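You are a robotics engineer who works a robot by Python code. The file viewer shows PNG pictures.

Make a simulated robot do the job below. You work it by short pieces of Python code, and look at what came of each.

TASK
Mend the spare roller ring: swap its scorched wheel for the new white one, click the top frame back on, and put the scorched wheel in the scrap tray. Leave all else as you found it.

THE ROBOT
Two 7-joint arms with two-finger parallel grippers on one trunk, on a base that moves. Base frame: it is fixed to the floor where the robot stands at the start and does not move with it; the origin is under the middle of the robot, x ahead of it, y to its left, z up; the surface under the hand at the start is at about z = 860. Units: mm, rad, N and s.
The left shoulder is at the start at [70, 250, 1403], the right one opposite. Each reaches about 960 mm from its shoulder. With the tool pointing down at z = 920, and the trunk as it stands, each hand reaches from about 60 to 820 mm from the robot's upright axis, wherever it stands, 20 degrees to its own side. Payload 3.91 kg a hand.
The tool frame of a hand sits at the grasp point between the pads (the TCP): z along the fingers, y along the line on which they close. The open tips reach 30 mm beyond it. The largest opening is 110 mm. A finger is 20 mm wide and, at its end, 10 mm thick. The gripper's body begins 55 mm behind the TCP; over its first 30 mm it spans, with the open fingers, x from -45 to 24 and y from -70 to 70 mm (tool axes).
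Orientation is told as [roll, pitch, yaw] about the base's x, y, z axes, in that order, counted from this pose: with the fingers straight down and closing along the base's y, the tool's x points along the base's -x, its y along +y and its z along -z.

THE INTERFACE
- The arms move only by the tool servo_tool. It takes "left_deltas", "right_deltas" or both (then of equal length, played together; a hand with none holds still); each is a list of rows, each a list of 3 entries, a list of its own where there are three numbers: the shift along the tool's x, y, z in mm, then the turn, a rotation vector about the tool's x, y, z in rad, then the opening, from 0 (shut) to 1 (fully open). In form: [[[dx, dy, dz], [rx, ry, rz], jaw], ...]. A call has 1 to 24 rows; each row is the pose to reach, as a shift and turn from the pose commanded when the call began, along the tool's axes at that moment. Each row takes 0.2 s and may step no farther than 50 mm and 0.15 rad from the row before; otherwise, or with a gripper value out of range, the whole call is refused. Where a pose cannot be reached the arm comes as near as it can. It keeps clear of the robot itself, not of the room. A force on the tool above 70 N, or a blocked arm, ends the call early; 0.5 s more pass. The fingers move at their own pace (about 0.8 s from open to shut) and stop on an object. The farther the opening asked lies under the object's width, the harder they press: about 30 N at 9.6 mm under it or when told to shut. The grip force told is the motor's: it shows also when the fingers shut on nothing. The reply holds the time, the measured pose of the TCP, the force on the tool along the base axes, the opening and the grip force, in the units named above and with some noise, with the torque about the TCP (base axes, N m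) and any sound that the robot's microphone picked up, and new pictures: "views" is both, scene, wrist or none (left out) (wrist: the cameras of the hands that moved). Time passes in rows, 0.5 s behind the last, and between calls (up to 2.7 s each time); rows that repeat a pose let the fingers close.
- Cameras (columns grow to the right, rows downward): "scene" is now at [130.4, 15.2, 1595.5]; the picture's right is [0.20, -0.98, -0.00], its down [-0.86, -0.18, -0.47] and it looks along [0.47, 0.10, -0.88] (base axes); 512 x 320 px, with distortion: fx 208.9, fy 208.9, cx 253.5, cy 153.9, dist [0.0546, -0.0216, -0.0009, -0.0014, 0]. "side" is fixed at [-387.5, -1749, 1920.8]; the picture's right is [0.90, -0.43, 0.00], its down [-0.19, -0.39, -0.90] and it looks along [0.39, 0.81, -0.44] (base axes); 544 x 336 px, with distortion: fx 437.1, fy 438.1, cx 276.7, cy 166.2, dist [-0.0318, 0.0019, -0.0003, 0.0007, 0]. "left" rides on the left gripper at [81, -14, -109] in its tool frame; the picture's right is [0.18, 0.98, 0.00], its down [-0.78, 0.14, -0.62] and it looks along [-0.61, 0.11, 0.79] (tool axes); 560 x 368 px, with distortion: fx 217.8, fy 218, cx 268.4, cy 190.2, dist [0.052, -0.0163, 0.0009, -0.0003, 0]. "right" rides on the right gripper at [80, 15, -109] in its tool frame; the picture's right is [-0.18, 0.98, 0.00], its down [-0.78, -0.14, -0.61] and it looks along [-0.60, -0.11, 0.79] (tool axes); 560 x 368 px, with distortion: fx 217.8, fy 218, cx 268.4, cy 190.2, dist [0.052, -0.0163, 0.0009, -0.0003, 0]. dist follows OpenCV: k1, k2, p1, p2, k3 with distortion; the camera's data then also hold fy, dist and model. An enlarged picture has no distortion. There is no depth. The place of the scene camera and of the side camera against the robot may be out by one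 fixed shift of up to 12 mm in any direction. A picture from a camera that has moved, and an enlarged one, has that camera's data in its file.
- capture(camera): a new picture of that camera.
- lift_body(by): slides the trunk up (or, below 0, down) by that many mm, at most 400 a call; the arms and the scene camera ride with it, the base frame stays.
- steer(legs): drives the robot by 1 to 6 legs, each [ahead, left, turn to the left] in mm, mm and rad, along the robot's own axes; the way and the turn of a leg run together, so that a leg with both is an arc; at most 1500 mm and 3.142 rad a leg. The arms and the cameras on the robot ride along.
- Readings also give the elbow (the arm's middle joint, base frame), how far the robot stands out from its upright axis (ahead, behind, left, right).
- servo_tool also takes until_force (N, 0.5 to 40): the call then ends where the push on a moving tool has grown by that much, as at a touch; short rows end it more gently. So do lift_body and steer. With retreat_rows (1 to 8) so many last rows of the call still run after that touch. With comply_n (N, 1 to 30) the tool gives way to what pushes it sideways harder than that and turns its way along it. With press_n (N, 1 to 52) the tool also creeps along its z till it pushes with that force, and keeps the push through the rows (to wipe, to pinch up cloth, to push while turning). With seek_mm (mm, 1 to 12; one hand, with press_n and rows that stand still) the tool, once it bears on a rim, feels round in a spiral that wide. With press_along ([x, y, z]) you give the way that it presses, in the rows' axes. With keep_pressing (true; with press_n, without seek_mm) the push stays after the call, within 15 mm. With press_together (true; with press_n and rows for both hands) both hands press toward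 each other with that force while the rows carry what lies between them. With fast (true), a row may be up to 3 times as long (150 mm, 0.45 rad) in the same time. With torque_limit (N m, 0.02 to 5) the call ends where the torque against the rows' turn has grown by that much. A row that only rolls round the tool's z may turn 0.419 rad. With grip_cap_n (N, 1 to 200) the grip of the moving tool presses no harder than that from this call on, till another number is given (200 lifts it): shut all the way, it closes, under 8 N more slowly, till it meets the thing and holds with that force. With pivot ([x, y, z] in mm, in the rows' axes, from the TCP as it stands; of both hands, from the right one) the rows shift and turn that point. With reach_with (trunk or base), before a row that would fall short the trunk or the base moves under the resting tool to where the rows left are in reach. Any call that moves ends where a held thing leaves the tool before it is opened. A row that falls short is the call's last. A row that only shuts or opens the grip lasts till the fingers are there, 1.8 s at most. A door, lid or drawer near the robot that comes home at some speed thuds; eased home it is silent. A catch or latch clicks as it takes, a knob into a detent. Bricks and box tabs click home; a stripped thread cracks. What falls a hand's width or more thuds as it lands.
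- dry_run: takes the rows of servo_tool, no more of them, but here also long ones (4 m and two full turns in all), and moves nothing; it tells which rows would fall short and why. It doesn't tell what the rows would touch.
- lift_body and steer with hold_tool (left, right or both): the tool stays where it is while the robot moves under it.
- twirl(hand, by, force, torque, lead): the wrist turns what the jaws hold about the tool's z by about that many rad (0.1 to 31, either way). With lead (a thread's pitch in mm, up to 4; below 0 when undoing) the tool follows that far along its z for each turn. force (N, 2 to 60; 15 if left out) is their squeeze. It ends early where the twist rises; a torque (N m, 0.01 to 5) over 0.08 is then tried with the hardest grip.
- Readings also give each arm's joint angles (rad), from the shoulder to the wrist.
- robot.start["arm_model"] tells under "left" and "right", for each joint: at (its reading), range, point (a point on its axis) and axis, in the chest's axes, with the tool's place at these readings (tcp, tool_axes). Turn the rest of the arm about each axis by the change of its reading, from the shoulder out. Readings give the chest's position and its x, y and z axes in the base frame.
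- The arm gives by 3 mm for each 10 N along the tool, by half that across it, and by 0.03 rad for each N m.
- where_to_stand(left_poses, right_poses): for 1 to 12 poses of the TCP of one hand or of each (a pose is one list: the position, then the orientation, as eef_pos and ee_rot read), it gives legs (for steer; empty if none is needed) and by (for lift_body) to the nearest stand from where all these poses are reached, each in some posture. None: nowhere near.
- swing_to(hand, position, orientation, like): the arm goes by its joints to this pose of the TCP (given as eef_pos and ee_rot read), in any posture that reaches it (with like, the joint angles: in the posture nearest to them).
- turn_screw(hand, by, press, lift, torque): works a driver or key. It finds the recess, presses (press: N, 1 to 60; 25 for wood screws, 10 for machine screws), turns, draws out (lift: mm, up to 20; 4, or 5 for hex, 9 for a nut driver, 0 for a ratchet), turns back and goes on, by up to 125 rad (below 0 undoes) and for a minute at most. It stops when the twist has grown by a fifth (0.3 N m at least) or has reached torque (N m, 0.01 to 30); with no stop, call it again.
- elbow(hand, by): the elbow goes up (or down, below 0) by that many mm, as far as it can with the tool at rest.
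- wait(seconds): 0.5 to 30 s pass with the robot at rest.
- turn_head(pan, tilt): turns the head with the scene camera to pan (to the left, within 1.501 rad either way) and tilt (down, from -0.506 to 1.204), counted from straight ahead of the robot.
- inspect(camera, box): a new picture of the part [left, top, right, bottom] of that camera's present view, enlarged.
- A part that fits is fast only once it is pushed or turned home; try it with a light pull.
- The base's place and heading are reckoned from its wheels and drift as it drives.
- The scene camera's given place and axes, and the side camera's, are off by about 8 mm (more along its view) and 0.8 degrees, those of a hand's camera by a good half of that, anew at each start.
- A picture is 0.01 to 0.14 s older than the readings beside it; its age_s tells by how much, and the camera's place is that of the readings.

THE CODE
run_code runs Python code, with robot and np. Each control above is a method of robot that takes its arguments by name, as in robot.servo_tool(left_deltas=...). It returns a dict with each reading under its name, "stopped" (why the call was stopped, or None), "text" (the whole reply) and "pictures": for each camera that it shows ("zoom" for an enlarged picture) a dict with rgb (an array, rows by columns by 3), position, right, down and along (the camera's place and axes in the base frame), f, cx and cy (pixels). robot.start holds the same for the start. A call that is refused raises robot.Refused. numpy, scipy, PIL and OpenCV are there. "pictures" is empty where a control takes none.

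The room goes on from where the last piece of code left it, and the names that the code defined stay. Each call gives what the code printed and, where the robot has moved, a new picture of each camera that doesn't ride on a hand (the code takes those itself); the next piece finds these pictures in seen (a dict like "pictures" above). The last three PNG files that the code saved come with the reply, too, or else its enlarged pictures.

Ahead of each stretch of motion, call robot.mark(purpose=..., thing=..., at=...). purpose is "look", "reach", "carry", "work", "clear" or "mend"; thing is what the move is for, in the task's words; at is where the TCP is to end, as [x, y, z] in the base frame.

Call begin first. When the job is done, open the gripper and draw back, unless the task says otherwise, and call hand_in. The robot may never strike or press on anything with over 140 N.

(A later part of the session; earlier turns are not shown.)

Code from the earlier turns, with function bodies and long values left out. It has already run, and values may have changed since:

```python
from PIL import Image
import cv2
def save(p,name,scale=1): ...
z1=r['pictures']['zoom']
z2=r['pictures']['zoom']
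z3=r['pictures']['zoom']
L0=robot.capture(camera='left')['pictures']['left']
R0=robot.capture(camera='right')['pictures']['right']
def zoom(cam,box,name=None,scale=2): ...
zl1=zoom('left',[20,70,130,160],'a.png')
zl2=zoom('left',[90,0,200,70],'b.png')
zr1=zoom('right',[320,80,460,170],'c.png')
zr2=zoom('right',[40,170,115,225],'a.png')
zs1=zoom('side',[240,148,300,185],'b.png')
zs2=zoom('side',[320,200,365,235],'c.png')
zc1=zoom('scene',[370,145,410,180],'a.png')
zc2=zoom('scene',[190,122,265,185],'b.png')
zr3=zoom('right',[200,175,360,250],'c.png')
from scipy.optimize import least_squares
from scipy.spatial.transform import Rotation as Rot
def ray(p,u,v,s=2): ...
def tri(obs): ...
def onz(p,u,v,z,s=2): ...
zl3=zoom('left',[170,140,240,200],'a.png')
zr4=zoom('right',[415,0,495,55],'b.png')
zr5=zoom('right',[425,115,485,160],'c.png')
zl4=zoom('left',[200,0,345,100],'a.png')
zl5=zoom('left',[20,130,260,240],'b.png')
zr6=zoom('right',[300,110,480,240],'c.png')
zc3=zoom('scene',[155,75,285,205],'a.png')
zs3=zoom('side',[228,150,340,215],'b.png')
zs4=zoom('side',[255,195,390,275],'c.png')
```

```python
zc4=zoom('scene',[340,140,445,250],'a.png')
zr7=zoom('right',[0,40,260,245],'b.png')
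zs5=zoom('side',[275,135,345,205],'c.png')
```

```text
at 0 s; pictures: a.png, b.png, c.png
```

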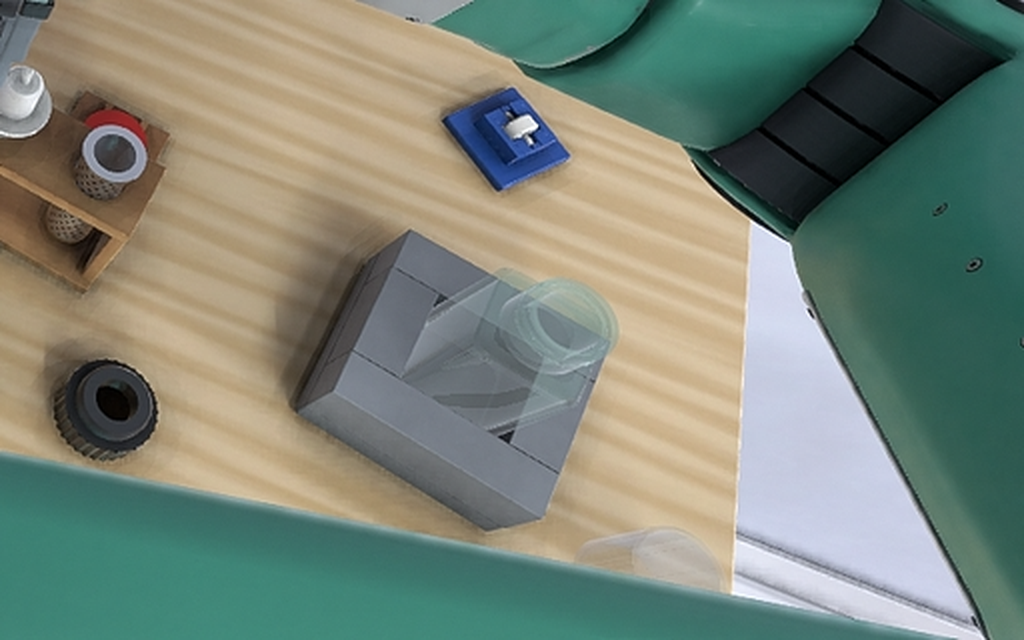

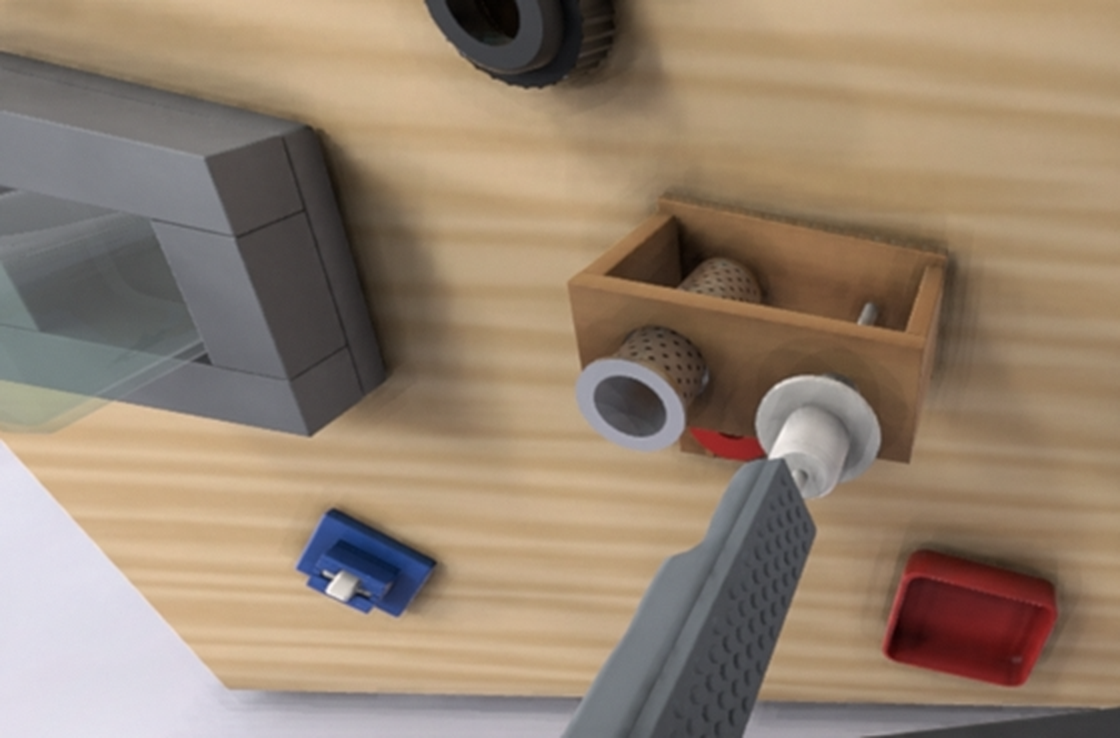

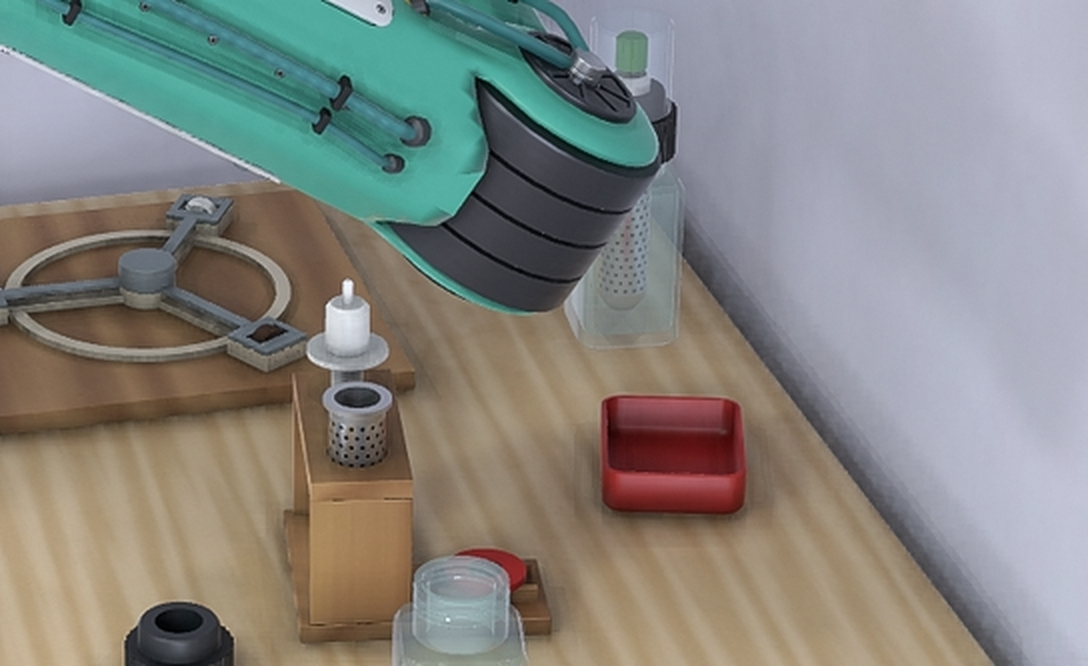

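```python
for p in [zl1,zl2,zl3,zl4,zl5,L0]: p['cam']='left'
for p in [zr1,zr2,zr3,zr4,zr5,zr6,zr7,R0]: p['cam']='right'
for p in [z1,z2,zc1,zc2,zc3,zc4]: p['cam']='scene'
for p in [z3,zs1,zs2,zs3,zs4,zs5]: p['cam']='side'
def zoom(cam,box,name=None,scale=2):
    p=robot.inspect(camera=cam,box=box)['pictures']['zoom'];p['cam']=cam
    if name: save(p,name,scale)
    return p
OBS={
'A_on':[(zl1,224,346),(zr1,126,451),(zc2,780,296),(zs1,742,434)],
'A_in':[(zl1,432,317),(zr1,290,378),(zc2,696,303),(zs1,667,398)],
'A_of':[(zl1,380,554),(zr1,175,578),(zc2,771,221),(zs1,819,400)],
'A_if':[(zl1,567,528),(zc2,689,228),(zs1,743,365)],
'B_ol':[(zc2,283,103),(zs1,583,133),(zl3,720,412),(zr5,846,387)],
'B_of':[(zc2,351,65),(zs1,677,141),(zl3,533,548),(zr5,533,633)],
'B_if':[(zc2,392,119),(zs1,648,185),(zr5,349,484)],
'B_il':[(zc2,324,160),(zs1,551,176),(zl3,518,220),(zr5,657,224)],
'C_il':[(zc2,327,459),(zs1,229,296),(zr4,665,502),(zl2,690,407)],
'C_ir':[(zc2,403,489),(zs1,249,340),(zr4,325,488),(zl2,325,247)],
'C_or':[(zc2,366,567),(zs1,145,352),(zr4,510,30)],
'C_ol':[(zc2,287,535),(zs1,127,306),(zr4,879,45)],
'bd_nl':[(zl4,612,283),(zc3,309,457),(zs1,28,201)],
'bd_fr':[(zl5,80,245),(zr6,151,357),(zc2,897,155),(zs1,1022,466)],
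'bd_fl':[(zl5,916,484),(zr6,897,376),(zc3,465,212)],
'bd_nr':[(zc3,607,583),(zs1,160,560)],
'tb_nl':[(zl4,1012,147),(zc3,240,481),(zs3,61,101)],
'tb_fr':[(zr7,229,689),(zs4,1028,361)],
'g_ln':[(zr7,206,158),(zc4,333,392),(zs4,257,111)],
'g_lf':[(zr7,310,436),(zc4,411,230),(zs4,469,108)],
'r_nr':[(zr7,569,284),(zc4,128,238),(zs3,558,364)],
'r_nl':[(zr7,922,347),(zc3,866,428),(zs3,541,254)],
'h_py':[(zc1,337,275),(zs2,497,311),(zr2,800,378)],
'h_px':[(zc1,548,180),(zs2,714,374),(zr2,668,570)],
'h_my':[(zc1,730,400),(zs2,623,490),(zr2,281,385)],
'h_mx':[(zc1,512,500),(zs2,397,424),(zr2,398,181)],
'hub':[(zc2,470,278),(zs1,515,260),(zr1,812,250)],
}
CAMS=['left','right','scene','side']
ERR={c:np.zeros(6) for c in CAMS}
def campose(p,err=None):
    e=(ERR if err is None else err)[p['cam']]
    Rm=np.array([p['right'],p['down'],p['along']],float).T
    U,_,Vt=np.linalg.svd(Rm);Rm=U@Vt
    return np.array(p['position'],float)+Rm@e[:3], Rm@Rot.from_rotvec(e[3:]).as_matrix()
def proj(p,X,s=2,err=None):
    o,Rm=campose(p,err); q=(np.asarray(X,float)-o)@Rm
    x=q[...,0]/q[...,2];y=q[...,1]/q[...,2]
    if 'dist' in p:
        k1,k2,p1,p2,k3=p['dist'];r2=x*x+y*y;f=1+k1*r2+k2*r2*r2
        x,y=x*f+2*p1*x*y+p2*(r2+2*x*x),y*f+p1*(r2+2*y*y)+2*p2*x*y
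    u=x*p['f']+p['cx'];v=y*p.get('fy',p['f'])+p['cy']
    return np.stack([(u+0.5)*s-0.5,(v+0.5)*s-0.5],-1)
def ray(p,u,v,s=2):
    u=(u+0.5)/s-0.5; v=(v+0.5)/s-0.5
    x=(u-p['cx'])/p['f']; y=(v-p['cy'])/p.get('fy',p['f'])
    if 'dist' in p:
        q=cv2.undistortPoints(np.array([[[x,y]]],float),np.eye(3),np.array(p['dist']))[0,0]; x,y=q
    o,Rm=campose(p); d=Rm@np.array([x,y,1.])
    return o,d/np.linalg.norm(d)
SIG={'left':[2.7]*3+[.0048]*3,'right':[2.7]*3+[.0048]*3,'scene':[7]*3+[.009]*3,'side':[7]*3+[.009]*3}
def bundle(OBS,extra=None):
    names=list(OBS);X0=np.array([tri(OBS[n])[0] for n in names])
    def un(x): return {c:x[6*i:6*i+6] for i,c in enumerate(CAMS)},dict(zip(names,x[24:].reshape(-1,3)))
    def f(x):
        e,P=un(x);r=[]
        for c in CAMS: r+=list(e[c]/SIG[c])
        for n in names:
            for p,u,v in OBS[n]: r+=list((proj(p,P[n],err=e)-[u,v])/2.5)
        if extra: r+=list(extra(P))
        return np.array(r)
    x0=np.r_[np.concatenate([ERR[c] for c in CAMS]),X0.ravel()]
    s=least_squares(f,x0,loss='soft_l1',f_scale=2,x_scale='jac')
    return un(s.x),s
def extra(P):
    zs=np.array([P[n][2] for n in P if n[:2] in('A_','B_','C_')]);r=list((zs-zs.mean())/0.4)
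    zs=np.array([P[n][2] for n in P if n[:2]=='bd']);r+=list((zs-zs.mean())/0.4)
    r+=[(P['tb_nl'][2]-P['tb_fr'][2])/0.7,(P['tb_nl'][2]-860)/4]
    return r
(e,P),s=bundle(OBS,extra)
ERR.update(e)
for c in CAMS: print(c,e[c][:3],np.degrees(e[c][3:]))
for n in P: print(n,P[n],[np.round(proj(p,P[n])-[u,v],0).tolist() for p,u,v in OBS[n]])
```

```text
left [-1.65  2.42 -0.27] [-0.02 -0.16 -0.35]
right [ 0.97 -2.42 -1.05] [-0.46 -0.08  0.09]
scene [-2.96 -0.77 -0.42] [-0.83 -0.15  0.5 ]
side [ 3.79  5.11 -0.1 ] [-0.13 -0.17  0.12]
A_on [507.12  96.01 883.12] [[-1.0, 1.0], [1.0, -0.0], [0.0, -3.0], [-1.0, -0.0]]
A_in [497.49 126.64 883.11] [[-2.0, 2.0], [1.0, -2.0], [0.0, -1.0], [-1.0, 0.0]]
A_of [537.25 105.71 883.42] [[0.0, -1.0], [0.0, 1.0], [-0.0, 1.0], [0.0, -0.0]]
A_if [527.34 135.6  883.64] [[1.0, -0.0], [1.0, 3.0], [2.0, 0.0]]
B_ol [553.28 307.97 883.62] [[0.0, 2.0], [-2.0, -1.0], [1.0, 0.0], [-1.0, 0.0]]
B_of [576.92 286.68 883.7 ] [[0.0, -0.0], [1.0, 3.0], [1.0, -1.0], [0.0, 1.0]]
B_if [555.65 263.45 883.42] [[0.0, -1.0], [-0.0, -0.0], [-0.0, -0.0]]
B_il [532.26 284.72 883.03] [[0.0, -1.0], [0.0, -2.0], [-1.0, -0.0], [1.0, 0.0]]
C_il [407.85 245.46 883.37] [[1.0, -0.0], [2.0, 1.0], [0.0, -1.0], [-0.0, 1.0]]
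C_ir [401.16 214.51 883.71] [[2.0, 1.0], [0.0, 0.0], [-0.0, 0.0], [1.0, -1.0]]
C_or [369.91 221.12 883.5 ] [[-3.0, -1.0], [-1.0, 0.0], [-1.0, -0.0]]
C_ol [376.59 252.06 883.51] [[-1.0, -2.0], [-1.0, 1.0], [-0.0, -0.0]]
bd_nl [386.28 360.68 871.48] [[-0.0, 0.0], [-2.0, 2.0], [-0.0, -1.0]]
bd_fr [582.47  62.5  871.68] [[1.0, -1.0], [0.0, 1.0], [2.0, 4.0], [1.0, -1.0]]
bd_fl [634.77 307.49 871.42] [[-2.0, 2.0], [2.0, -1.0], [2.0, -1.0]]
bd_nr [332.66 115.64 871.62] [[-3.0, 3.0], [1.0, 1.0]]
tb_nl [362.41 411.04 858.89] [[0.0, -0.0], [-0.0, 1.0], [2.0, -1.0]]
tb_fr [ 642.74 -590.82  858.9 ] [[0.0, -0.0], [0.0, -0.0]]
g_ln [ 354.65 -281.37  914.02] [[-0.0, -0.0], [0.0, -0.0], [0.0, -0.0]]
g_lf [ 459.76 -329.06  914.3 ] [[0.0, 1.0], [0.0, 0.0], [-1.0, 0.0]]
r_nr [ 408.66 -157.81  949.66] [[0.0, -2.0], [0.0, -1.0], [1.0, -1.0]]
r_nl [453.3  -47.72 948.27] [[1.0, -0.0], [1.0, 2.0], [1.0, -1.0]]
h_py [ 568.34 -381.07  865.74] [[-1.0, 1.0], [-3.0, 3.0], [-1.0, 4.0]]
h_px [ 599.14 -425.94  866.99] [[0.0, 0.0], [0.0, -0.0], [0.0, -0.0]]
h_my [ 553.65 -457.23  867.05] [[0.0, -0.0], [0.0, -0.0], [0.0, -1.0]]
h_mx [ 522.76 -411.77  866.7 ] [[0.0, -2.0], [1.0, -1.0], [-0.0, -2.0]]
hub [485.59 211.57 894.02] [[-1.0, -0.0], [-4.0, 0.0], [-1.0, 2.0]]
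at 0 s; pictures: none, as the robot has not moved
```

```python
cen={k:np.mean([P[n] for n in P if n.startswith(k+'_')],0) for k in 'ABC'}
HUB=np.mean(list(cen.values()),0);print(cen,HUB)
for k in 'ABC': d=cen[k]-HUB;print(k,np.hypot(*d[:2]),np.degrees(np.arctan2(d[1],d[0])))
def circ(c,r,z,n=120): 
    t=np.linspace(0,2*np.pi,n);return np.c_[c[0]+r*np.cos(t),c[1]+r*np.sin(t),np.full(n,z)]
def over(p,curves,name,s=2):
    im=cv2.resize(np.asarray(p['rgb']).astype(np.uint8),None,fx=s,fy=s,interpolation=cv2.INTER_CUBIC)
    cols=[(255,0,0),(0,255,0),(255,255,0),(0,255,255),(255,0,255),(255,128,0)]
    for i,c in enumerate(curves):
        q=proj(p,c,s); cv2.polylines(im,[np.round(q*16).astype(np.int32)],False,cols[i%6],1,cv2.LINE_AA,4)
    Image.fromarray(im).save(name)
zs6=zoom('side',[246,152,288,178])
cv=[circ(HUB,15,894),circ(HUB,15,881),circ(HUB,75,875.5),circ(HUB,83,875.5),circ(HUB,83,871.5),circ(HUB,15,871.5)]
over(zs6,cv,'a.png');over(zr1,cv,'b.png');over(zl1,cv,'c.png')
```

```text
{'A': array([517.3 , 115.99, 883.32]), 'B': array([554.52, 285.71, 883.44]), 'C': array([388.87, 233.29, 883.52])} [486.9  211.66 883.43]
A 100.38694585335577 -72.37178346061616
B 100.27741495792655 47.59451138631481
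C 100.38333541800644 167.5572319010381
at 0 s; pictures: a.png, b.png, c.png
```

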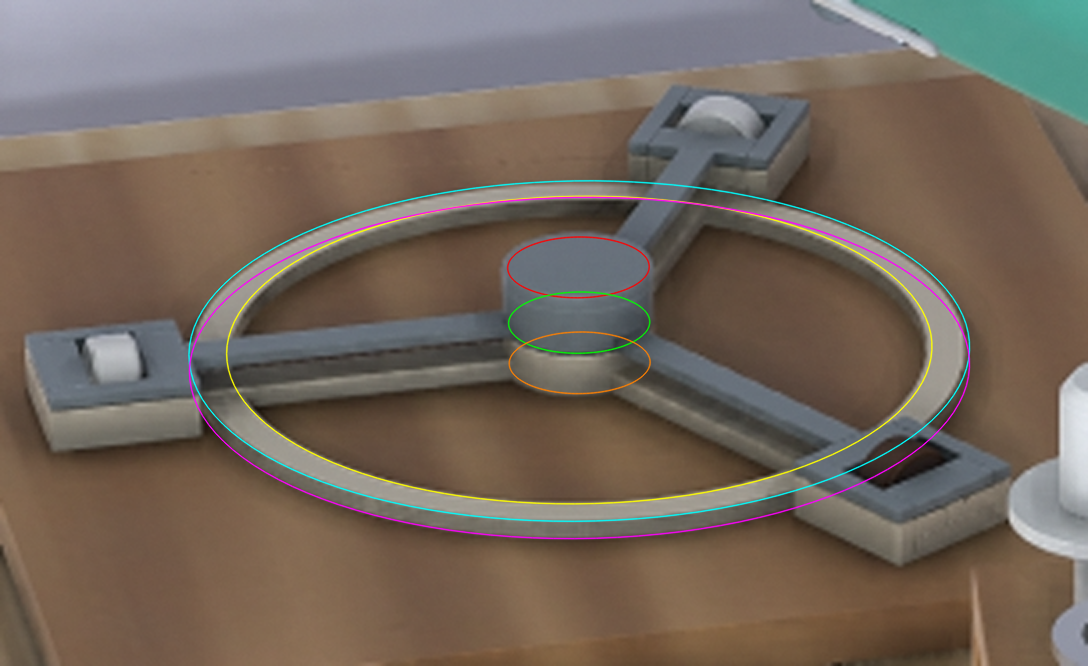

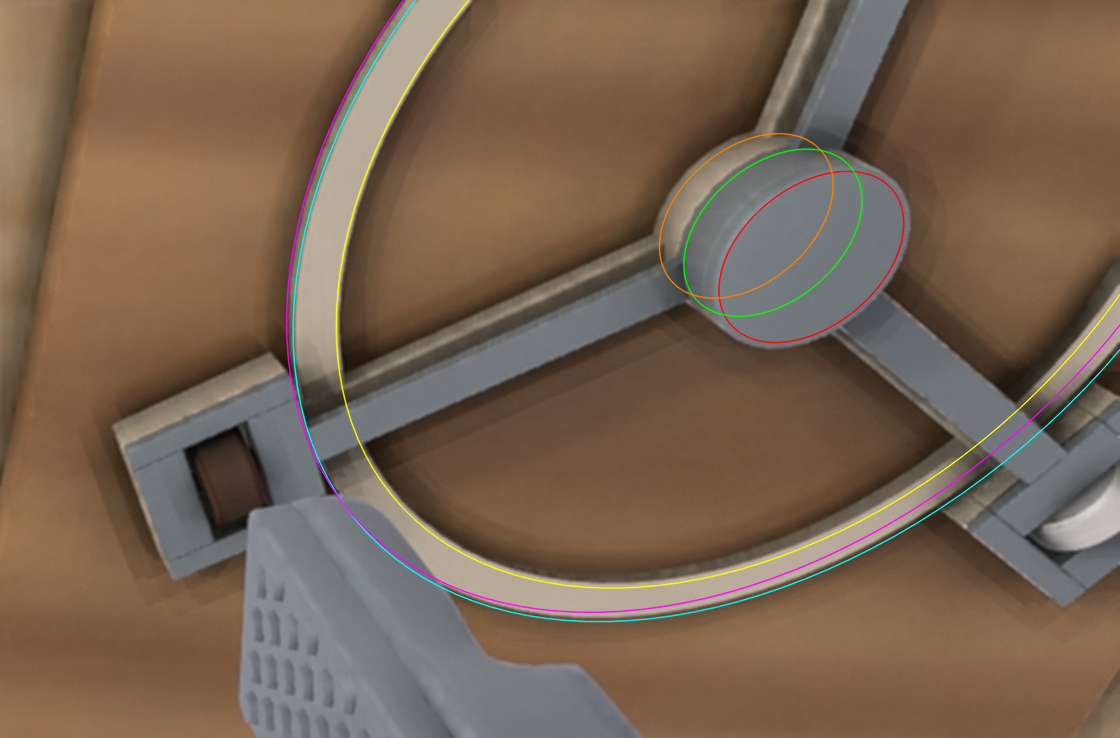

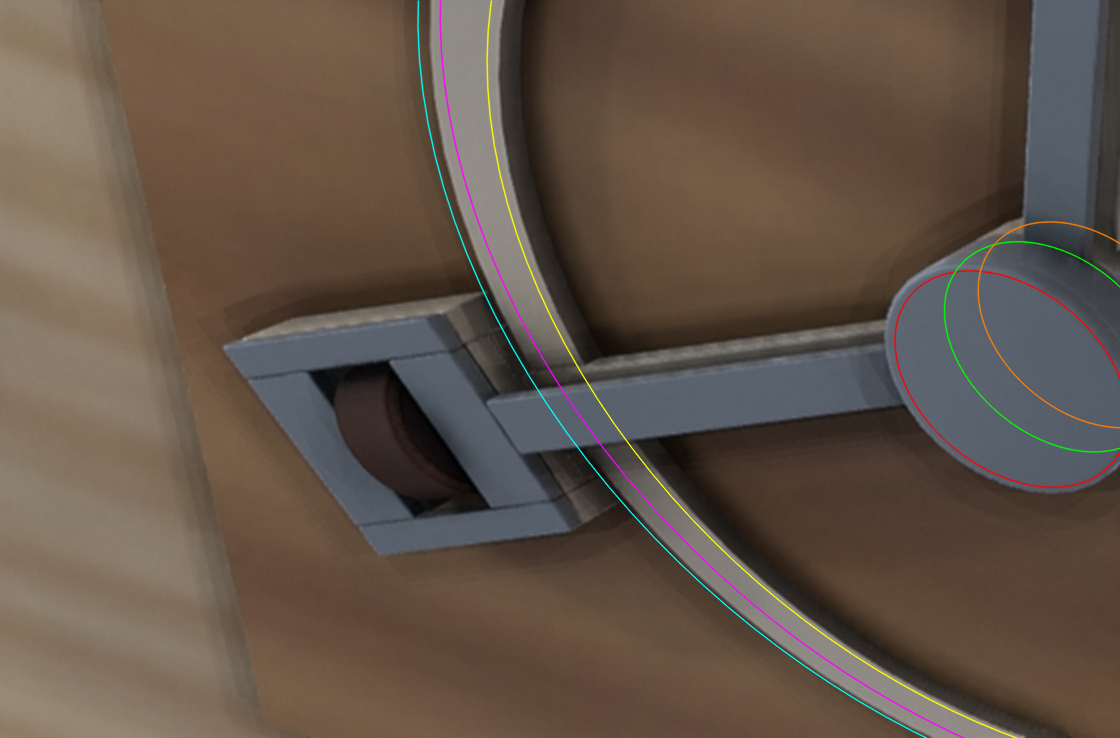

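```python
S0=robot.capture(camera='side')['pictures']['side'];S0['cam']='side'
C0=robot.capture(camera='scene')['pictures']['scene'];C0['cam']='scene'
def vline(obs):
    A=[];b=[]
    for o_ in obs:
        o,d=ray(*o_);n=np.array([-d[1],d[0]]);n/=np.linalg.norm(n);A.append(n);b.append(n@o[:2])
    return np.linalg.lstsq(np.array(A),np.array(b),rcond=None)[0]
print('corner',vline([(zc3,375,25),(zc3,432,195),(S0,620,100),(L0,570,420)]))
print('table far-left',onz(zc3,530,54,859))
print('spray top',tri([(zc3,753,22),(zs5,632,35)]))
print('pump top',tri([(zc3,941,378),(zs5,348,282)]))
print('bottle top',tri([(zc4,565,315),(zs3,713,462)]))
print('tray',[tri(o) for o in [[(zr3,215,275),(zs5,607,476)],[(zr3,505,345),(zs5,601,398)],[(zr3,432,503),(zs5,741,399)],[(zr3,162,440),(zs5,747,477)]]])
save(S0,'a.png',2)
zs7=zoom('side',[268,165,290,178],'b.png')
zr8=zoom('right',[330,120,365,155],'c.png')
```

```text
corner [887.45 496.42]
table far-left [836.15 306.42 859.  ]
spray top (array([ 724.24,   81.26, 1039.9 ]), array([0.58, 0.58]))
pump top (array([ 465.97,  -83.2 , 1013.42]), array([0.53, 0.53]))
bottle top (array([ 385.28, -354.75, 1003.3 ]), array([0.3, 0.3]))
tray [(array([ 606.27, -107.44,  882.32]), array([0.4, 0.4])), (array([646.58, -31.  , 883.63]), array([0.55, 0.55])), (array([712.36, -66.15, 883.74]), array([0.59, 0.59])), (array([ 668.79, -142.81,  883.48]), array([0.7, 0.7]))]
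at 0 s; pictures: a.png, b.png, c.png
```

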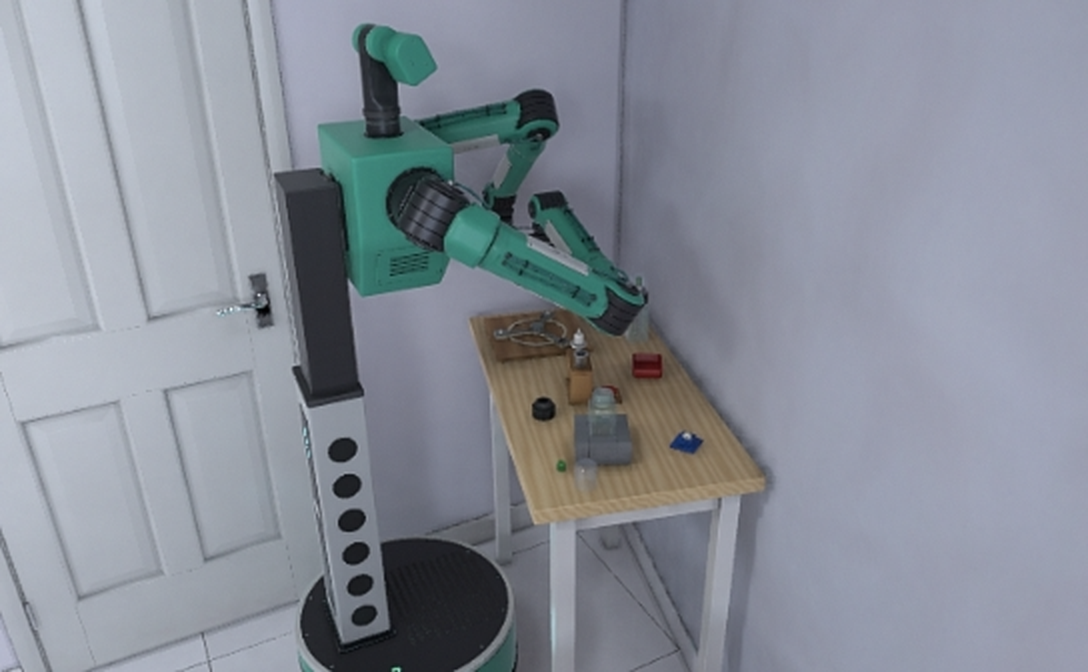

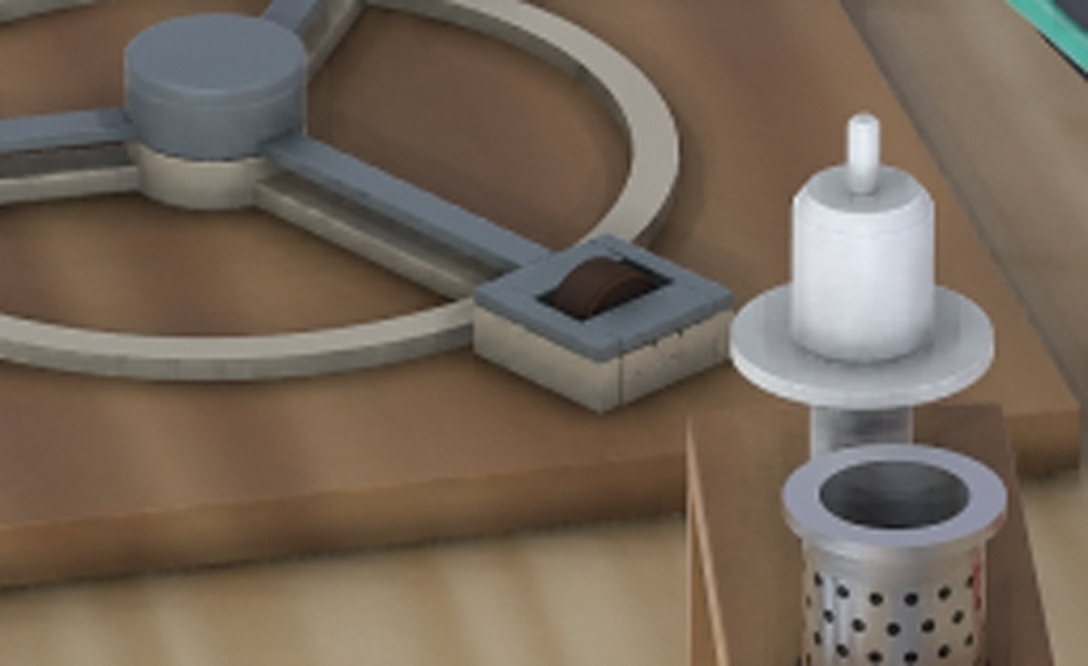

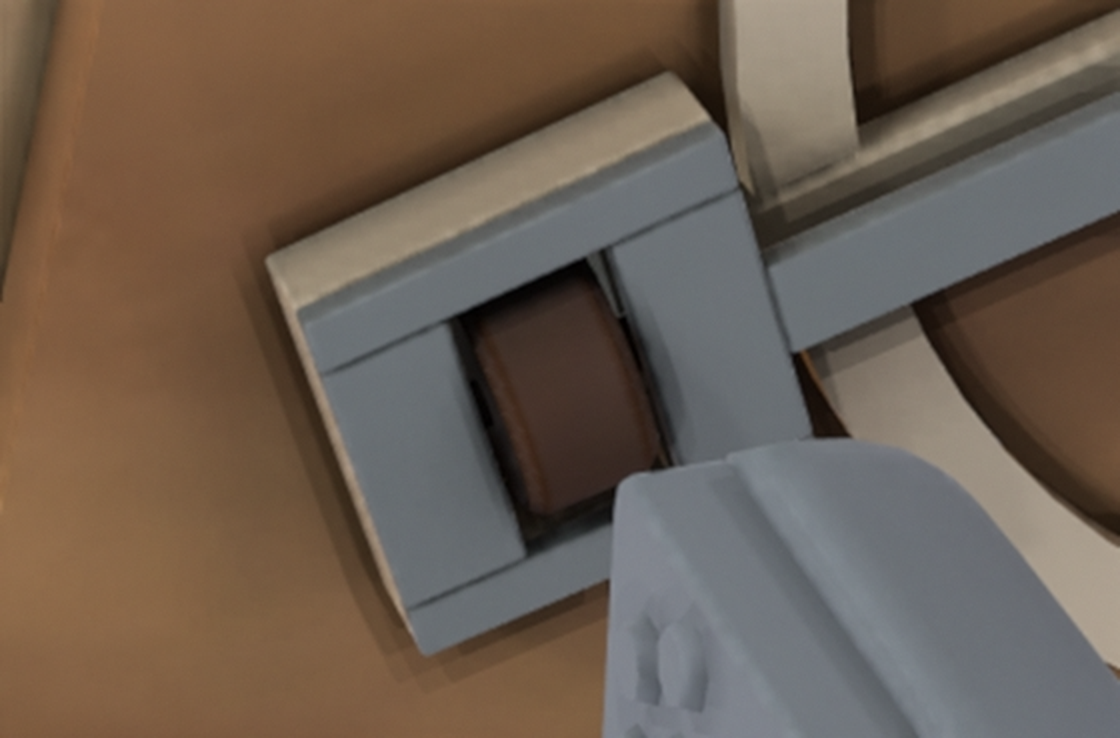

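```python
def uv(a): return np.array([np.cos(a),np.sin(a),0.])
Z=np.array([0,0,1.])
def wheel(c,a,r,w):
    u=uv(a);v=uv(a+np.pi/2);t=np.linspace(0,2*np.pi,60)[:,None]
    return [np.array(c)+sg*w/2*u+r*(np.cos(t)*v+np.sin(t)*Z) for sg in(-1,1)]
def rect(c,a,lu,lv,z):
    u=uv(a);v=uv(a+np.pi/2);c=np.array([c[0],c[1],z])
    return np.array([c+i*lu/2*u+j*lv/2*v for i,j in[(1,1),(1,-1),(-1,-1),(-1,1),(1,1)]])
aA=np.radians(-72.4)
print('holder top corners',[tri(o) for o in [[(zc1,454,271),(zs2,524,295),(zr2,625,447)],[(zc1,579,216),(zs2,651,331),(zr2,555,556)],[(zc1,687,346),(zs2,601,401),(zr2,322,446)],[(zc1,565,402),(zs2,468,361),(zr2,385,331)]]])
print('axle ends',tri([(zc1,527,263),(zr2,566,483)]),tri([(zc1,606,358),(zr2,389,400)]))
cA=np.r_[cen['A'][:2],879]
over(zs7,wheel(cA,aA,9,8)+[rect(cA,aA,32,32,883.4),rect(cA,aA,32,32,881)],'a.png')
over(zl1,wheel(cA,aA,9,8)+[rect(cA,aA,32,32,883.4),rect(cA,aA,11,22,883.4)],'b.png')
cB=np.r_[cen['B'][:2],880];aB=np.radians(47.6)
over(zr5,wheel(cB,aB,9.5,8)+[rect(cB,aB,32,32,883.4),rect(cB,aB,11,22,883.4)],'c.png')
```

```text
holder top corners [(array([ 565.01, -396.85,  880.99]), array([0.33, 0.16, 0.27])), (array([ 582.76, -422.72,  881.18]), array([0.1 , 0.07, 0.04])), (array([ 556.82, -441.55,  880.56]), array([0.25, 0.09, 0.17])), (array([ 538.49, -415.34,  881.31]), array([0.13, 0.31, 0.23]))]
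axle ends (array([ 570.15, -411.67,  880.32]), array([0.13, 0.13])) (array([ 550.45, -424.71,  881.09]), array([0.06, 0.06]))
at 0 s; pictures: a.png, b.png, c.png
```

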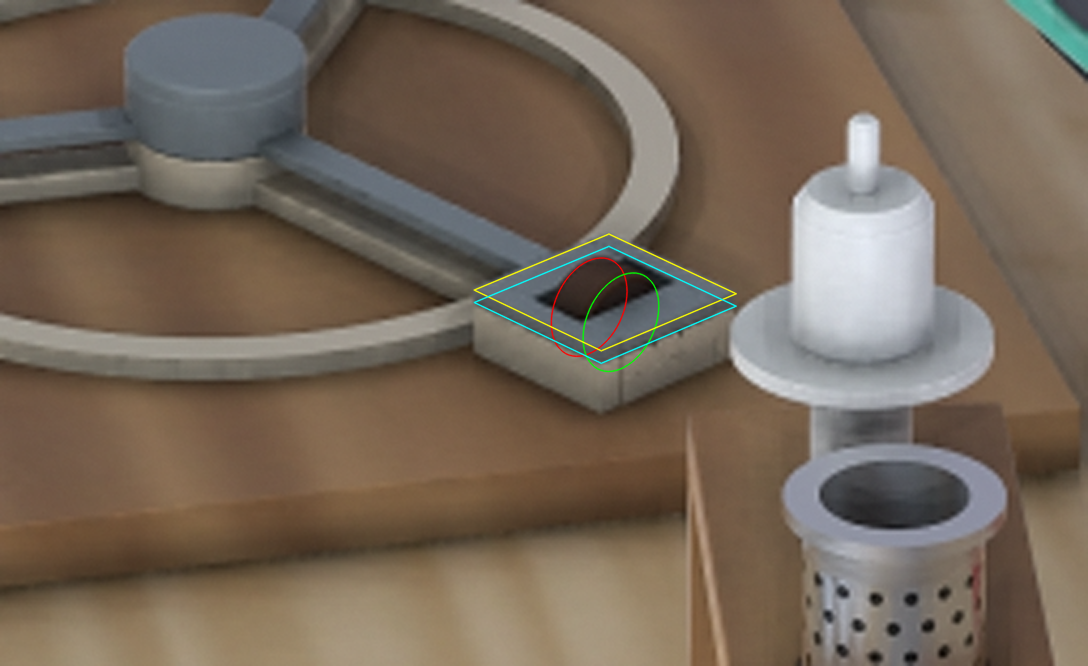

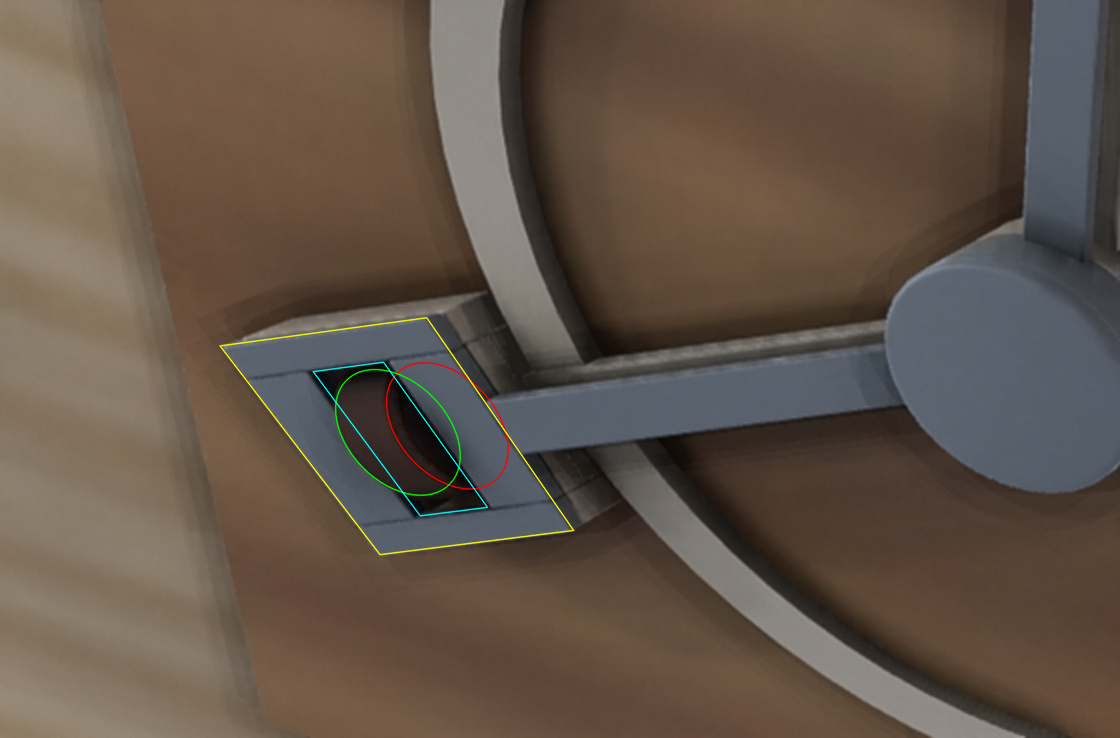

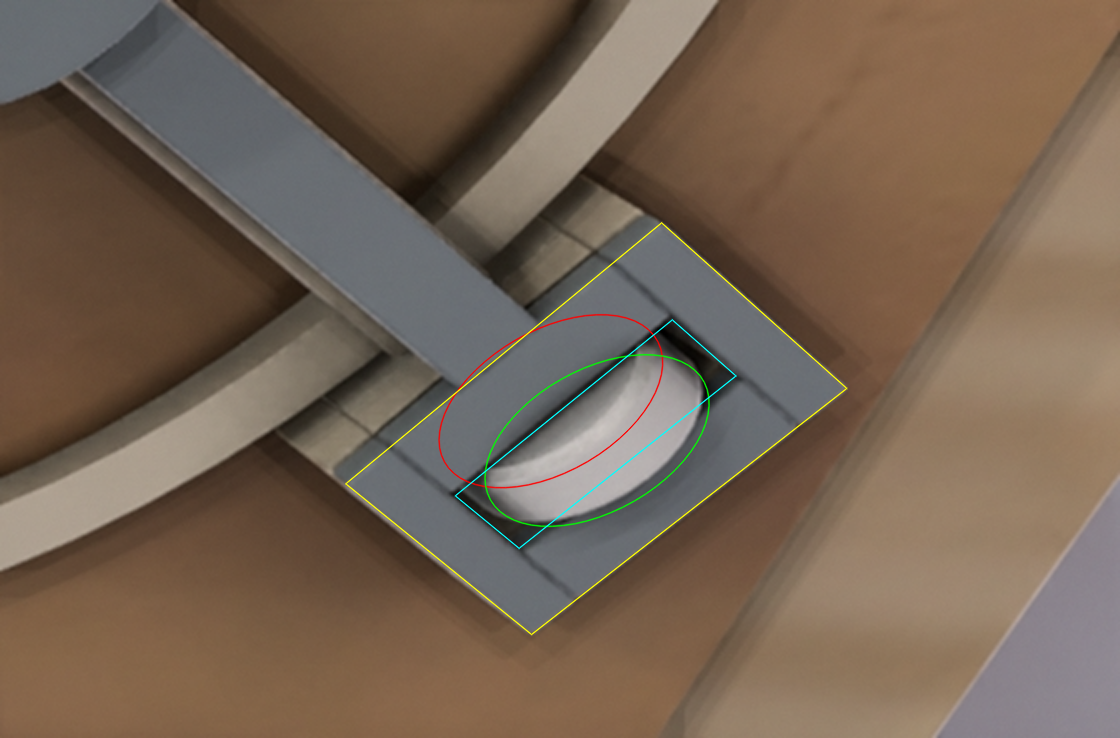

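```python
R00=np.diag([-1.,1,-1])
def Rof(rpy): return Rot.from_euler('xyz',rpy).as_matrix()@R00
def rpyof(Rm): return Rot.from_matrix(Rm@R00).as_euler('xyz')
def Ryaw(deg): return Rof([0,0,np.radians(deg)])
last=robot.start
CMD={h:[np.array(last[h+'_eef_pos'],float),Rof(last[h+'_ee_rot']),1.0] for h in('left','right')}
CMD['left'][1]=Ryaw(0);CMD['right'][1]=Ryaw(0)
def rows_of(h,poses,base=None):
    p0,R0_,_=base or CMD[h]
    return [[(R0_.T@(p-p0)).tolist(),Rot.from_matrix(R0_.T@Rm).as_rotvec().tolist(),float(j)] for p,Rm,j in poses]
def tilt_out(yawdeg,tiltdeg):
    # lean the tool's back toward its own +x (camera side)
    return Ryaw(yawdeg)@Rot.from_rotvec([0,-np.radians(tiltdeg),0]).as_matrix()
uA=uv(aA)
RH=tilt_out(107.6,35);print(RH, uA)
tipH=np.r_[HUB[:2],875.5]+50*uA
pH=tipH-30*RH[:,2]
print(pH)
pL=np.r_[HUB[:2],915.5]
for yaw in(-72.4,):
    r=robot.dry_run(left_deltas=rows_of('left',[(pL+50*Z,Ryaw(yaw),.5),(pL,Ryaw(yaw),.5),(pL+60*Z-130*uA,Ryaw(yaw),.5)]));print(r['text']);print(r.keys())
r=robot.dry_run(right_deltas=rows_of('right',[(pH-60*RH[:,2],RH,1),(pH,RH,1),(np.r_[cA[:2],960],Ryaw(17.6),.3),(np.r_[cA[:2],912],Ryaw(17.6),.3),(np.array([600,-100,1060.]),Ryaw(-20),.3),(np.array([561,-419,912.]),Ryaw(-55),.3),(np.array([658,-87,960.]),Ryaw(-20),.3)]));print(r['text'])
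```

```text
[[ 0.25 -0.95 -0.17]
 [-0.78 -0.3   0.55]
 [-0.57  0.   -0.82]] [ 0.3  -0.95  0.  ]
[507.22 147.6  900.07]
left hand would fall short: row 1, 2, 3 (row 1: joint 2, 3 at its end (1 is at the shoulder); short by 133.0 mm and 0.96 rad; another posture of the arm reaches the last pose; with reach_with the robot looks for a place from which the rows are in reach)
dict_keys(['stopped', 'text', 'left hand would fall short', 'pictures'])
every row is in reach
at 0 s; pictures: scene, side
```

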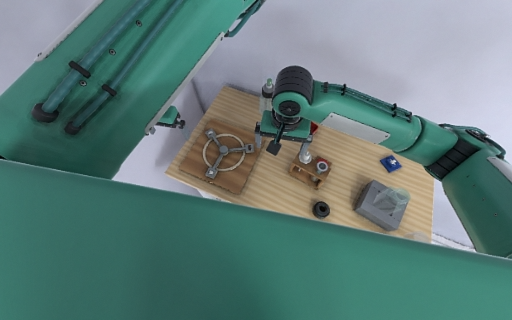

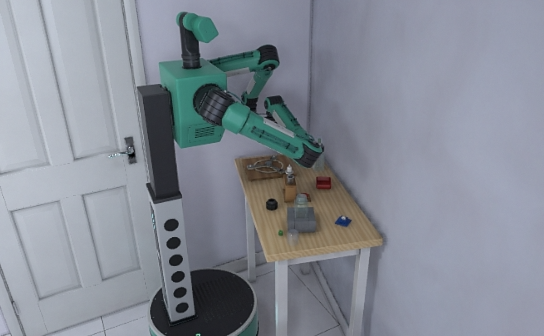

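```python
AM=robot.start['arm_model']
def fk(h,q,st=None):
    st=st or last
    m=AM[h];T=np.eye(4);pts=[]
    for i in range(7):
        a=np.array(m['axis'][i]);a=a/np.linalg.norm(a);p=np.array(m['point'][i])
        pts.append(T[:3,:3]@p+T[:3,3])
        Rm=Rot.from_rotvec(a*(q[i]-m['at'][i])).as_matrix();Ti=np.eye(4);Ti[:3,:3]=Rm;Ti[:3,3]=p-Rm@p;T=T@Ti
    C=np.array(st['chest axes']).T;c=np.array(st['chest position'])
    tcp=T[:3,:3]@np.array(m['tcp'])+T[:3,3];Rt=T[:3,:3]@np.array(m['tool_axes']).T
    return C@tcp+c,C@Rt,np.array(pts)@C.T+c
print(fk('left',last['left_joint angles']))
def ik(h,p,Rm,q0,w=0.0):
    rg=np.array(AM[h]['range'])
    def f(q):
        t,Rt,_=fk(h,q);return np.r_[t-p,200*Rot.from_matrix(Rm.T@Rt).as_rotvec(),w*(q-q0)]
    s=least_squares(f,np.clip(q0,rg[:,0]+1e-3,rg[:,1]-1e-3),bounds=(rg[:,0],rg[:,1]))
    return s.x,np.linalg.norm(s.fun[:6])
rng=np.random.default_rng(0);rg=np.array(AM['left']['range'])
sols=[]
for i in range(60):
    q,e_=ik('left',pL+50*Z,Ryaw(-72.4),rng.uniform(rg[:,0],rg[:,1]))
    if e_<1: sols.append(q)
for q in sorted(sols,key=lambda q:q[2]): print(q,fk('left',q)[2][3],'margin %.2f'%np.min(np.minimum(q-rg[:,0],rg[:,1]-q)))
```

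```text
(array([ 443.45,  364.37, 1032.1 ]), array([[-1., -0.,  0.],
       [-0.,  1., -0.],
       [-0., -0., -1.]]), array([[  70.1 ,  174.  , 1402.45],
       [  70.1 ,  249.6 , 1402.45],
       [ 176.53,  201.79, 1430.73],
       [ 433.57,  102.11, 1483.46],
       [ 450.06,  185.15, 1398.33],
       [ 443.1 ,  364.6 , 1222.1 ],
       [ 443.15,  364.53, 1167.1 ]]))
[ 1.55  0.67 -2.26  1.88  1.3  -0.92  0.04] [ 392.13  487.09 1384.5 ] margin 0.31
[ 1.4   0.75 -2.05  1.88  1.23 -1.06 -0.01] [ 368.94  509.33 1341.94] margin 0.52
[ 1.    0.81 -1.53  1.88 -2.06  1.34  3.  ] [ 314.57  526.49 1247.56] margin 0.00
[ 0.87  0.8  -1.36  1.88 -2.12  1.43  2.95] [ 296.9   523.53 1218.2 ] margin 0.05
[ 0.85  0.8  -1.33  1.88 -2.13  1.44  2.94] [ 293.53  522.52 1212.66] margin 0.06
[ 0.8   0.79 -1.27  1.88 -2.15  1.48  2.92] [ 286.55  519.97 1201.26] margin 0.08
[ 0.74  0.77 -1.19  1.88 -2.18  1.52  2.89] [ 277.64  515.82 1186.87] margin 0.11
[ 0.73  0.77 -1.18  1.88 -2.18  1.52  2.89] [ 276.42  515.18 1184.9 ] margin 0.12
[ 0.71  0.76 -1.15  1.88  0.94 -1.54 -0.27] [ 272.52  512.96 1178.63] margin 0.47
[ 0.47  0.64 -0.81  1.88  0.78 -1.72 -0.42] [ 230.96  476.35 1114.12] margin 0.29
[ 0.47  0.64 -0.81  1.88  0.78 -1.72 -0.42] [ 230.63  475.95 1113.62] margin 0.28
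[ 0.35  0.52 -0.62  1.88  0.64 -1.83 -0.55] [ 205.32  439.16 1076.55] margin 0.18
[ 0.33  0.51 -0.6   1.88  0.62 -1.84 -0.57] [ 202.14  433.51 1072.04] margin 0.17
[ 0.25  0.38 -0.44  1.88 -2.66  1.92  2.43] [ 181.64  389.73 1044.19] margin 0.08
[ 0.21  0.27 -0.33  1.88 -2.79  1.98  2.31] [ 167.89  349.67 1027.15] margin 0.03
[ 0.19  0.23 -0.3   1.88 -2.84  1.99  2.26] [ 163.92  335.41 1022.64] margin 0.02
[ 0.18  0.19 -0.26  1.88  0.26 -2.   -0.92] [ 160.42  321.29 1018.88] margin 0.01
[ 0.15 -0.24  0.1   1.88  2.86  1.99  1.7 ] [ 146.41  155.12 1020.77] margin 0.00
[ 0.15 -0.25  0.1   1.88  2.86  1.99  1.69] [ 146.55  152.95 1021.35] margin 0.01
[ 0.15 -0.25  0.1   1.88  2.85  1.99  1.69] [ 146.58  152.43 1021.48] margin 0.01
[ 0.15 -0.25  0.1   1.88  2.85  1.99  1.69] [ 146.61  152.01 1021.6 ] margin 0.01
[ 0.15 -0.27  0.12  1.88  2.84  1.99  1.67] [ 146.99  146.92 1023.01] margin 0.02
[ 0.17 -0.4   0.23  1.88  2.69  1.93  1.53] [ 153.09   99.11 1040.66] margin 0.00
[ 0.17 -0.4   0.24  1.88  2.68  1.93  1.52] [ 153.32   97.81 1041.26] margin 0.00
at 0 s; pictures: none, as the robot has not moved
```

```python
q0=np.array(last['left_joint angles'])
def walld(p): return (np.array([887.,496])-p[...,:2])@np.array([np.sin(np.radians(12.4)),np.cos(np.radians(12.4))])
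for q in sorted(sols,key=lambda q:q[2]):
    tr=[fk('left',q0+(q-q0)*t) for t in np.linspace(0,1,30)]
    T=np.array([t[0] for t in tr]);a,b=T[0],T[-1];u=(b-a)/np.linalg.norm(b-a)
    s_=np.clip((T-a)@u,0,np.linalg.norm(b-a));dev=np.linalg.norm(T-a-s_[:,None]*u,axis=1).max()
    print(q,'dev %.0f zmin %.0f wall %.0f'%(dev,T[:,2].min(),min(walld(T).min(),min(walld(t[2]).min() for t in tr))))
def best_margin(h,p,Rm,q0):
    rg=np.array(AM[h]['range'])
    from scipy.optimize import minimize
    def con(x):
        t,Rt,_=fk(h,x[:7]);return np.r_[(t-p)/100,Rot.from_matrix(Rm.T@Rt).as_rotvec()]
    s=minimize(lambda x:-x[7],np.r_[q0,0],constraints=[{'type':'eq','fun':con},{'type':'ineq','fun':lambda x:np.r_[x[:7]-rg[:,0],rg[:,1]-x[:7]]-x[7]}],method='SLSQP')
    return s.x,s.success
for (x,y) in [(400,300),(400,350),(400,400),(480,300),(480,350),(480,400),(550,300),(550,350),(350,400),(350,450)]:
    for dz in (0,80,-80):
        xx,ok=best_margin('left',np.array([x,y,915.+dz]),Ryaw(-55),q0);print(x,y,dz,xx,ok)
```

```text
[ 1.55  0.67 -2.26  1.88  1.3  -0.92  0.04] dev 952 zmin 965 wall -128
[ 1.4   0.75 -2.05  1.88  1.23 -1.06 -0.01] dev 912 zmin 966 wall -134
[ 1.    0.81 -1.53  1.88 -2.06  1.34  3.  ] dev 866 zmin 966 wall -129
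[ 0.87  0.8  -1.36  1.88 -2.12  1.43  2.95] dev 838 zmin 966 wall -132
[ 0.85  0.8  -1.33  1.88 -2.13  1.44  2.94] dev 832 zmin 965 wall -132
[ 0.8   0.79 -1.27  1.88 -2.15  1.48  2.92] dev 820 zmin 966 wall -133
[ 0.74  0.77 -1.19  1.88 -2.18  1.52  2.89] dev 805 zmin 966 wall -134
[ 0.73  0.77 -1.18  1.88 -2.18  1.52  2.89] dev 803 zmin 966 wall -134
[ 0.71  0.76 -1.15  1.88  0.94 -1.54 -0.27] dev 702 zmin 966 wall -154
[ 0.47  0.64 -0.81  1.88  0.78 -1.72 -0.42] dev 599 zmin 965 wall -147
[ 0.47  0.64 -0.81  1.88  0.78 -1.72 -0.42] dev 598 zmin 966 wall -147
[ 0.35  0.52 -0.62  1.88  0.64 -1.83 -0.55] dev 531 zmin 966 wall -135
[ 0.33  0.51 -0.6   1.88  0.62 -1.84 -0.57] dev 522 zmin 966 wall -133
[ 0.25  0.38 -0.44  1.88 -2.66  1.92  2.43] dev 624 zmin 966 wall -131
[ 0.21  0.27 -0.33  1.88 -2.79  1.98  2.31] dev 588 zmin 966 wall -128
[ 0.19  0.23 -0.3   1.88 -2.84  1.99  2.26] dev 576 zmin 966 wall -126
[ 0.18  0.19 -0.26  1.88  0.26 -2.   -0.92] dev 383 zmin 966 wall -83
[ 0.15 -0.24  0.1   1.88  2.86  1.99  1.7 ] dev 424 zmin 965 wall -73
[ 0.15 -0.25  0.1   1.88  2.86  1.99  1.69] dev 423 zmin 966 wall -72
[ 0.15 -0.25  0.1   1.88  2.85  1.99  1.69] dev 423 zmin 966 wall -72
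[ 0.15 -0.25  0.1   1.88  2.85  1.99  1.69] dev 422 zmin 965 wall -72
[ 0.15 -0.27  0.12  1.88  2.84  1.99  1.67] dev 419 zmin 965 wall -71
[ 0.17 -0.4   0.23  1.88  2.69  1.93  1.53] dev 388 zmin 966 wall -58
[ 0.17 -0.4   0.24  1.88  2.68  1.93  1.52] dev 387 zmin 966 wall -58
400 300 0 [ 1.62 -0.45  2.62  2.01 -1.02 -0.66 -2.77 -0.05] True
400 300 80 [ 1.83 -0.47  2.64  2.16 -1.16 -0.67 -2.71 -0.07] True
400 300 -80 [ 1.43 -0.42  2.59  1.82 -0.94 -0.62 -2.77 -0.02] True
400 350 0 [ 1.58 -0.37  2.53  1.98 -1.06 -0.72 -2.81  0.04] True
400 350 80 [ 1.79 -0.38  2.54  2.13 -1.2  -0.72 -2.78  0.03] True
400 350 -80 [ 1.39 -0.35  2.51  1.8  -0.98 -0.69 -2.78  0.06] True
400 400 0 [ 1.54 -0.28  2.45  1.94 -1.12 -0.78 -2.83  0.12] True
400 400 80 [ 1.74 -0.28  2.45  2.09 -1.26 -0.78 -2.82  0.12] True
400 400 -80 [ 1.34 -0.27  2.43  1.76 -1.03 -0.76 -2.79  0.13] True
480 300 0 [ 1.64 -0.42  2.58  1.81 -1.34 -0.6  -2.43 -0.02] True
480 300 80 [ 1.84 -0.44  2.61  1.95 -1.47 -0.63 -2.38 -0.04] True
480 300 -80 [ 1.45 -0.39  2.55  1.62 -1.27 -0.57 -2.42  0.01] True
480 350 0 [ 1.6  -0.34  2.51  1.78 -1.35 -0.66 -2.49  0.06] True
480 350 80 [ 1.8  -0.36  2.52  1.92 -1.48 -0.68 -2.45  0.04] True
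480 350 -80 [ 1.41 -0.32  2.48  1.6  -1.28 -0.63 -2.47  0.09] True
480 400 0 [ 1.56 -0.27  2.43  1.74 -1.37 -0.73 -2.53  0.14] True
480 400 80 [ 1.76 -0.28  2.44  1.88 -1.5  -0.74 -2.51  0.12] True
480 400 -80 [ 1.37 -0.24  2.41  1.56 -1.29 -0.7  -2.49  0.16] True
550 300 0 [ 1.63 -0.38  2.55  1.6  -1.62 -0.62 -2.12  0.02] True
550 300 80 [ 1.81 -0.41  2.57  1.73 -1.73 -0.66 -2.09 -0.01] True
550 300 -80 [ 1.43 -0.35  2.51  1.41 -1.58 -0.58 -2.09  0.06] True
550 350 0 [ 1.59 -0.31  2.48  1.57 -1.6  -0.67 -2.19  0.09] True
550 350 80 [ 1.78 -0.33  2.5   1.71 -1.71 -0.7  -2.17  0.07] True
550 350 -80 [ 1.4  -0.28  2.44  1.38 -1.55 -0.64 -2.15  0.12] True
350 400 0 [ 1.45 -0.34  2.38  2.05 -0.97 -0.91 -2.94  0.07] True
350 400 80 [ 1.64 -0.35  2.37  2.2  -1.11 -0.93 -2.95  0.06] True
350 400 -80 [ 1.28 -0.31  2.4   1.86 -0.88 -0.86 -2.91  0.1 ] True
350 450 0 [ 1.34 -0.29  2.23  1.99 -1.   -1.04 -2.89  0.11] True
350 450 80 [ 1.5  -0.31  2.18  2.14 -1.14 -1.09 -2.91  0.09] True
350 450 -80 [ 1.2  -0.25  2.27  1.8  -0.92 -0.96 -2.85  0.15] True
at 0 s; pictures: none, as the robot has not moved
```

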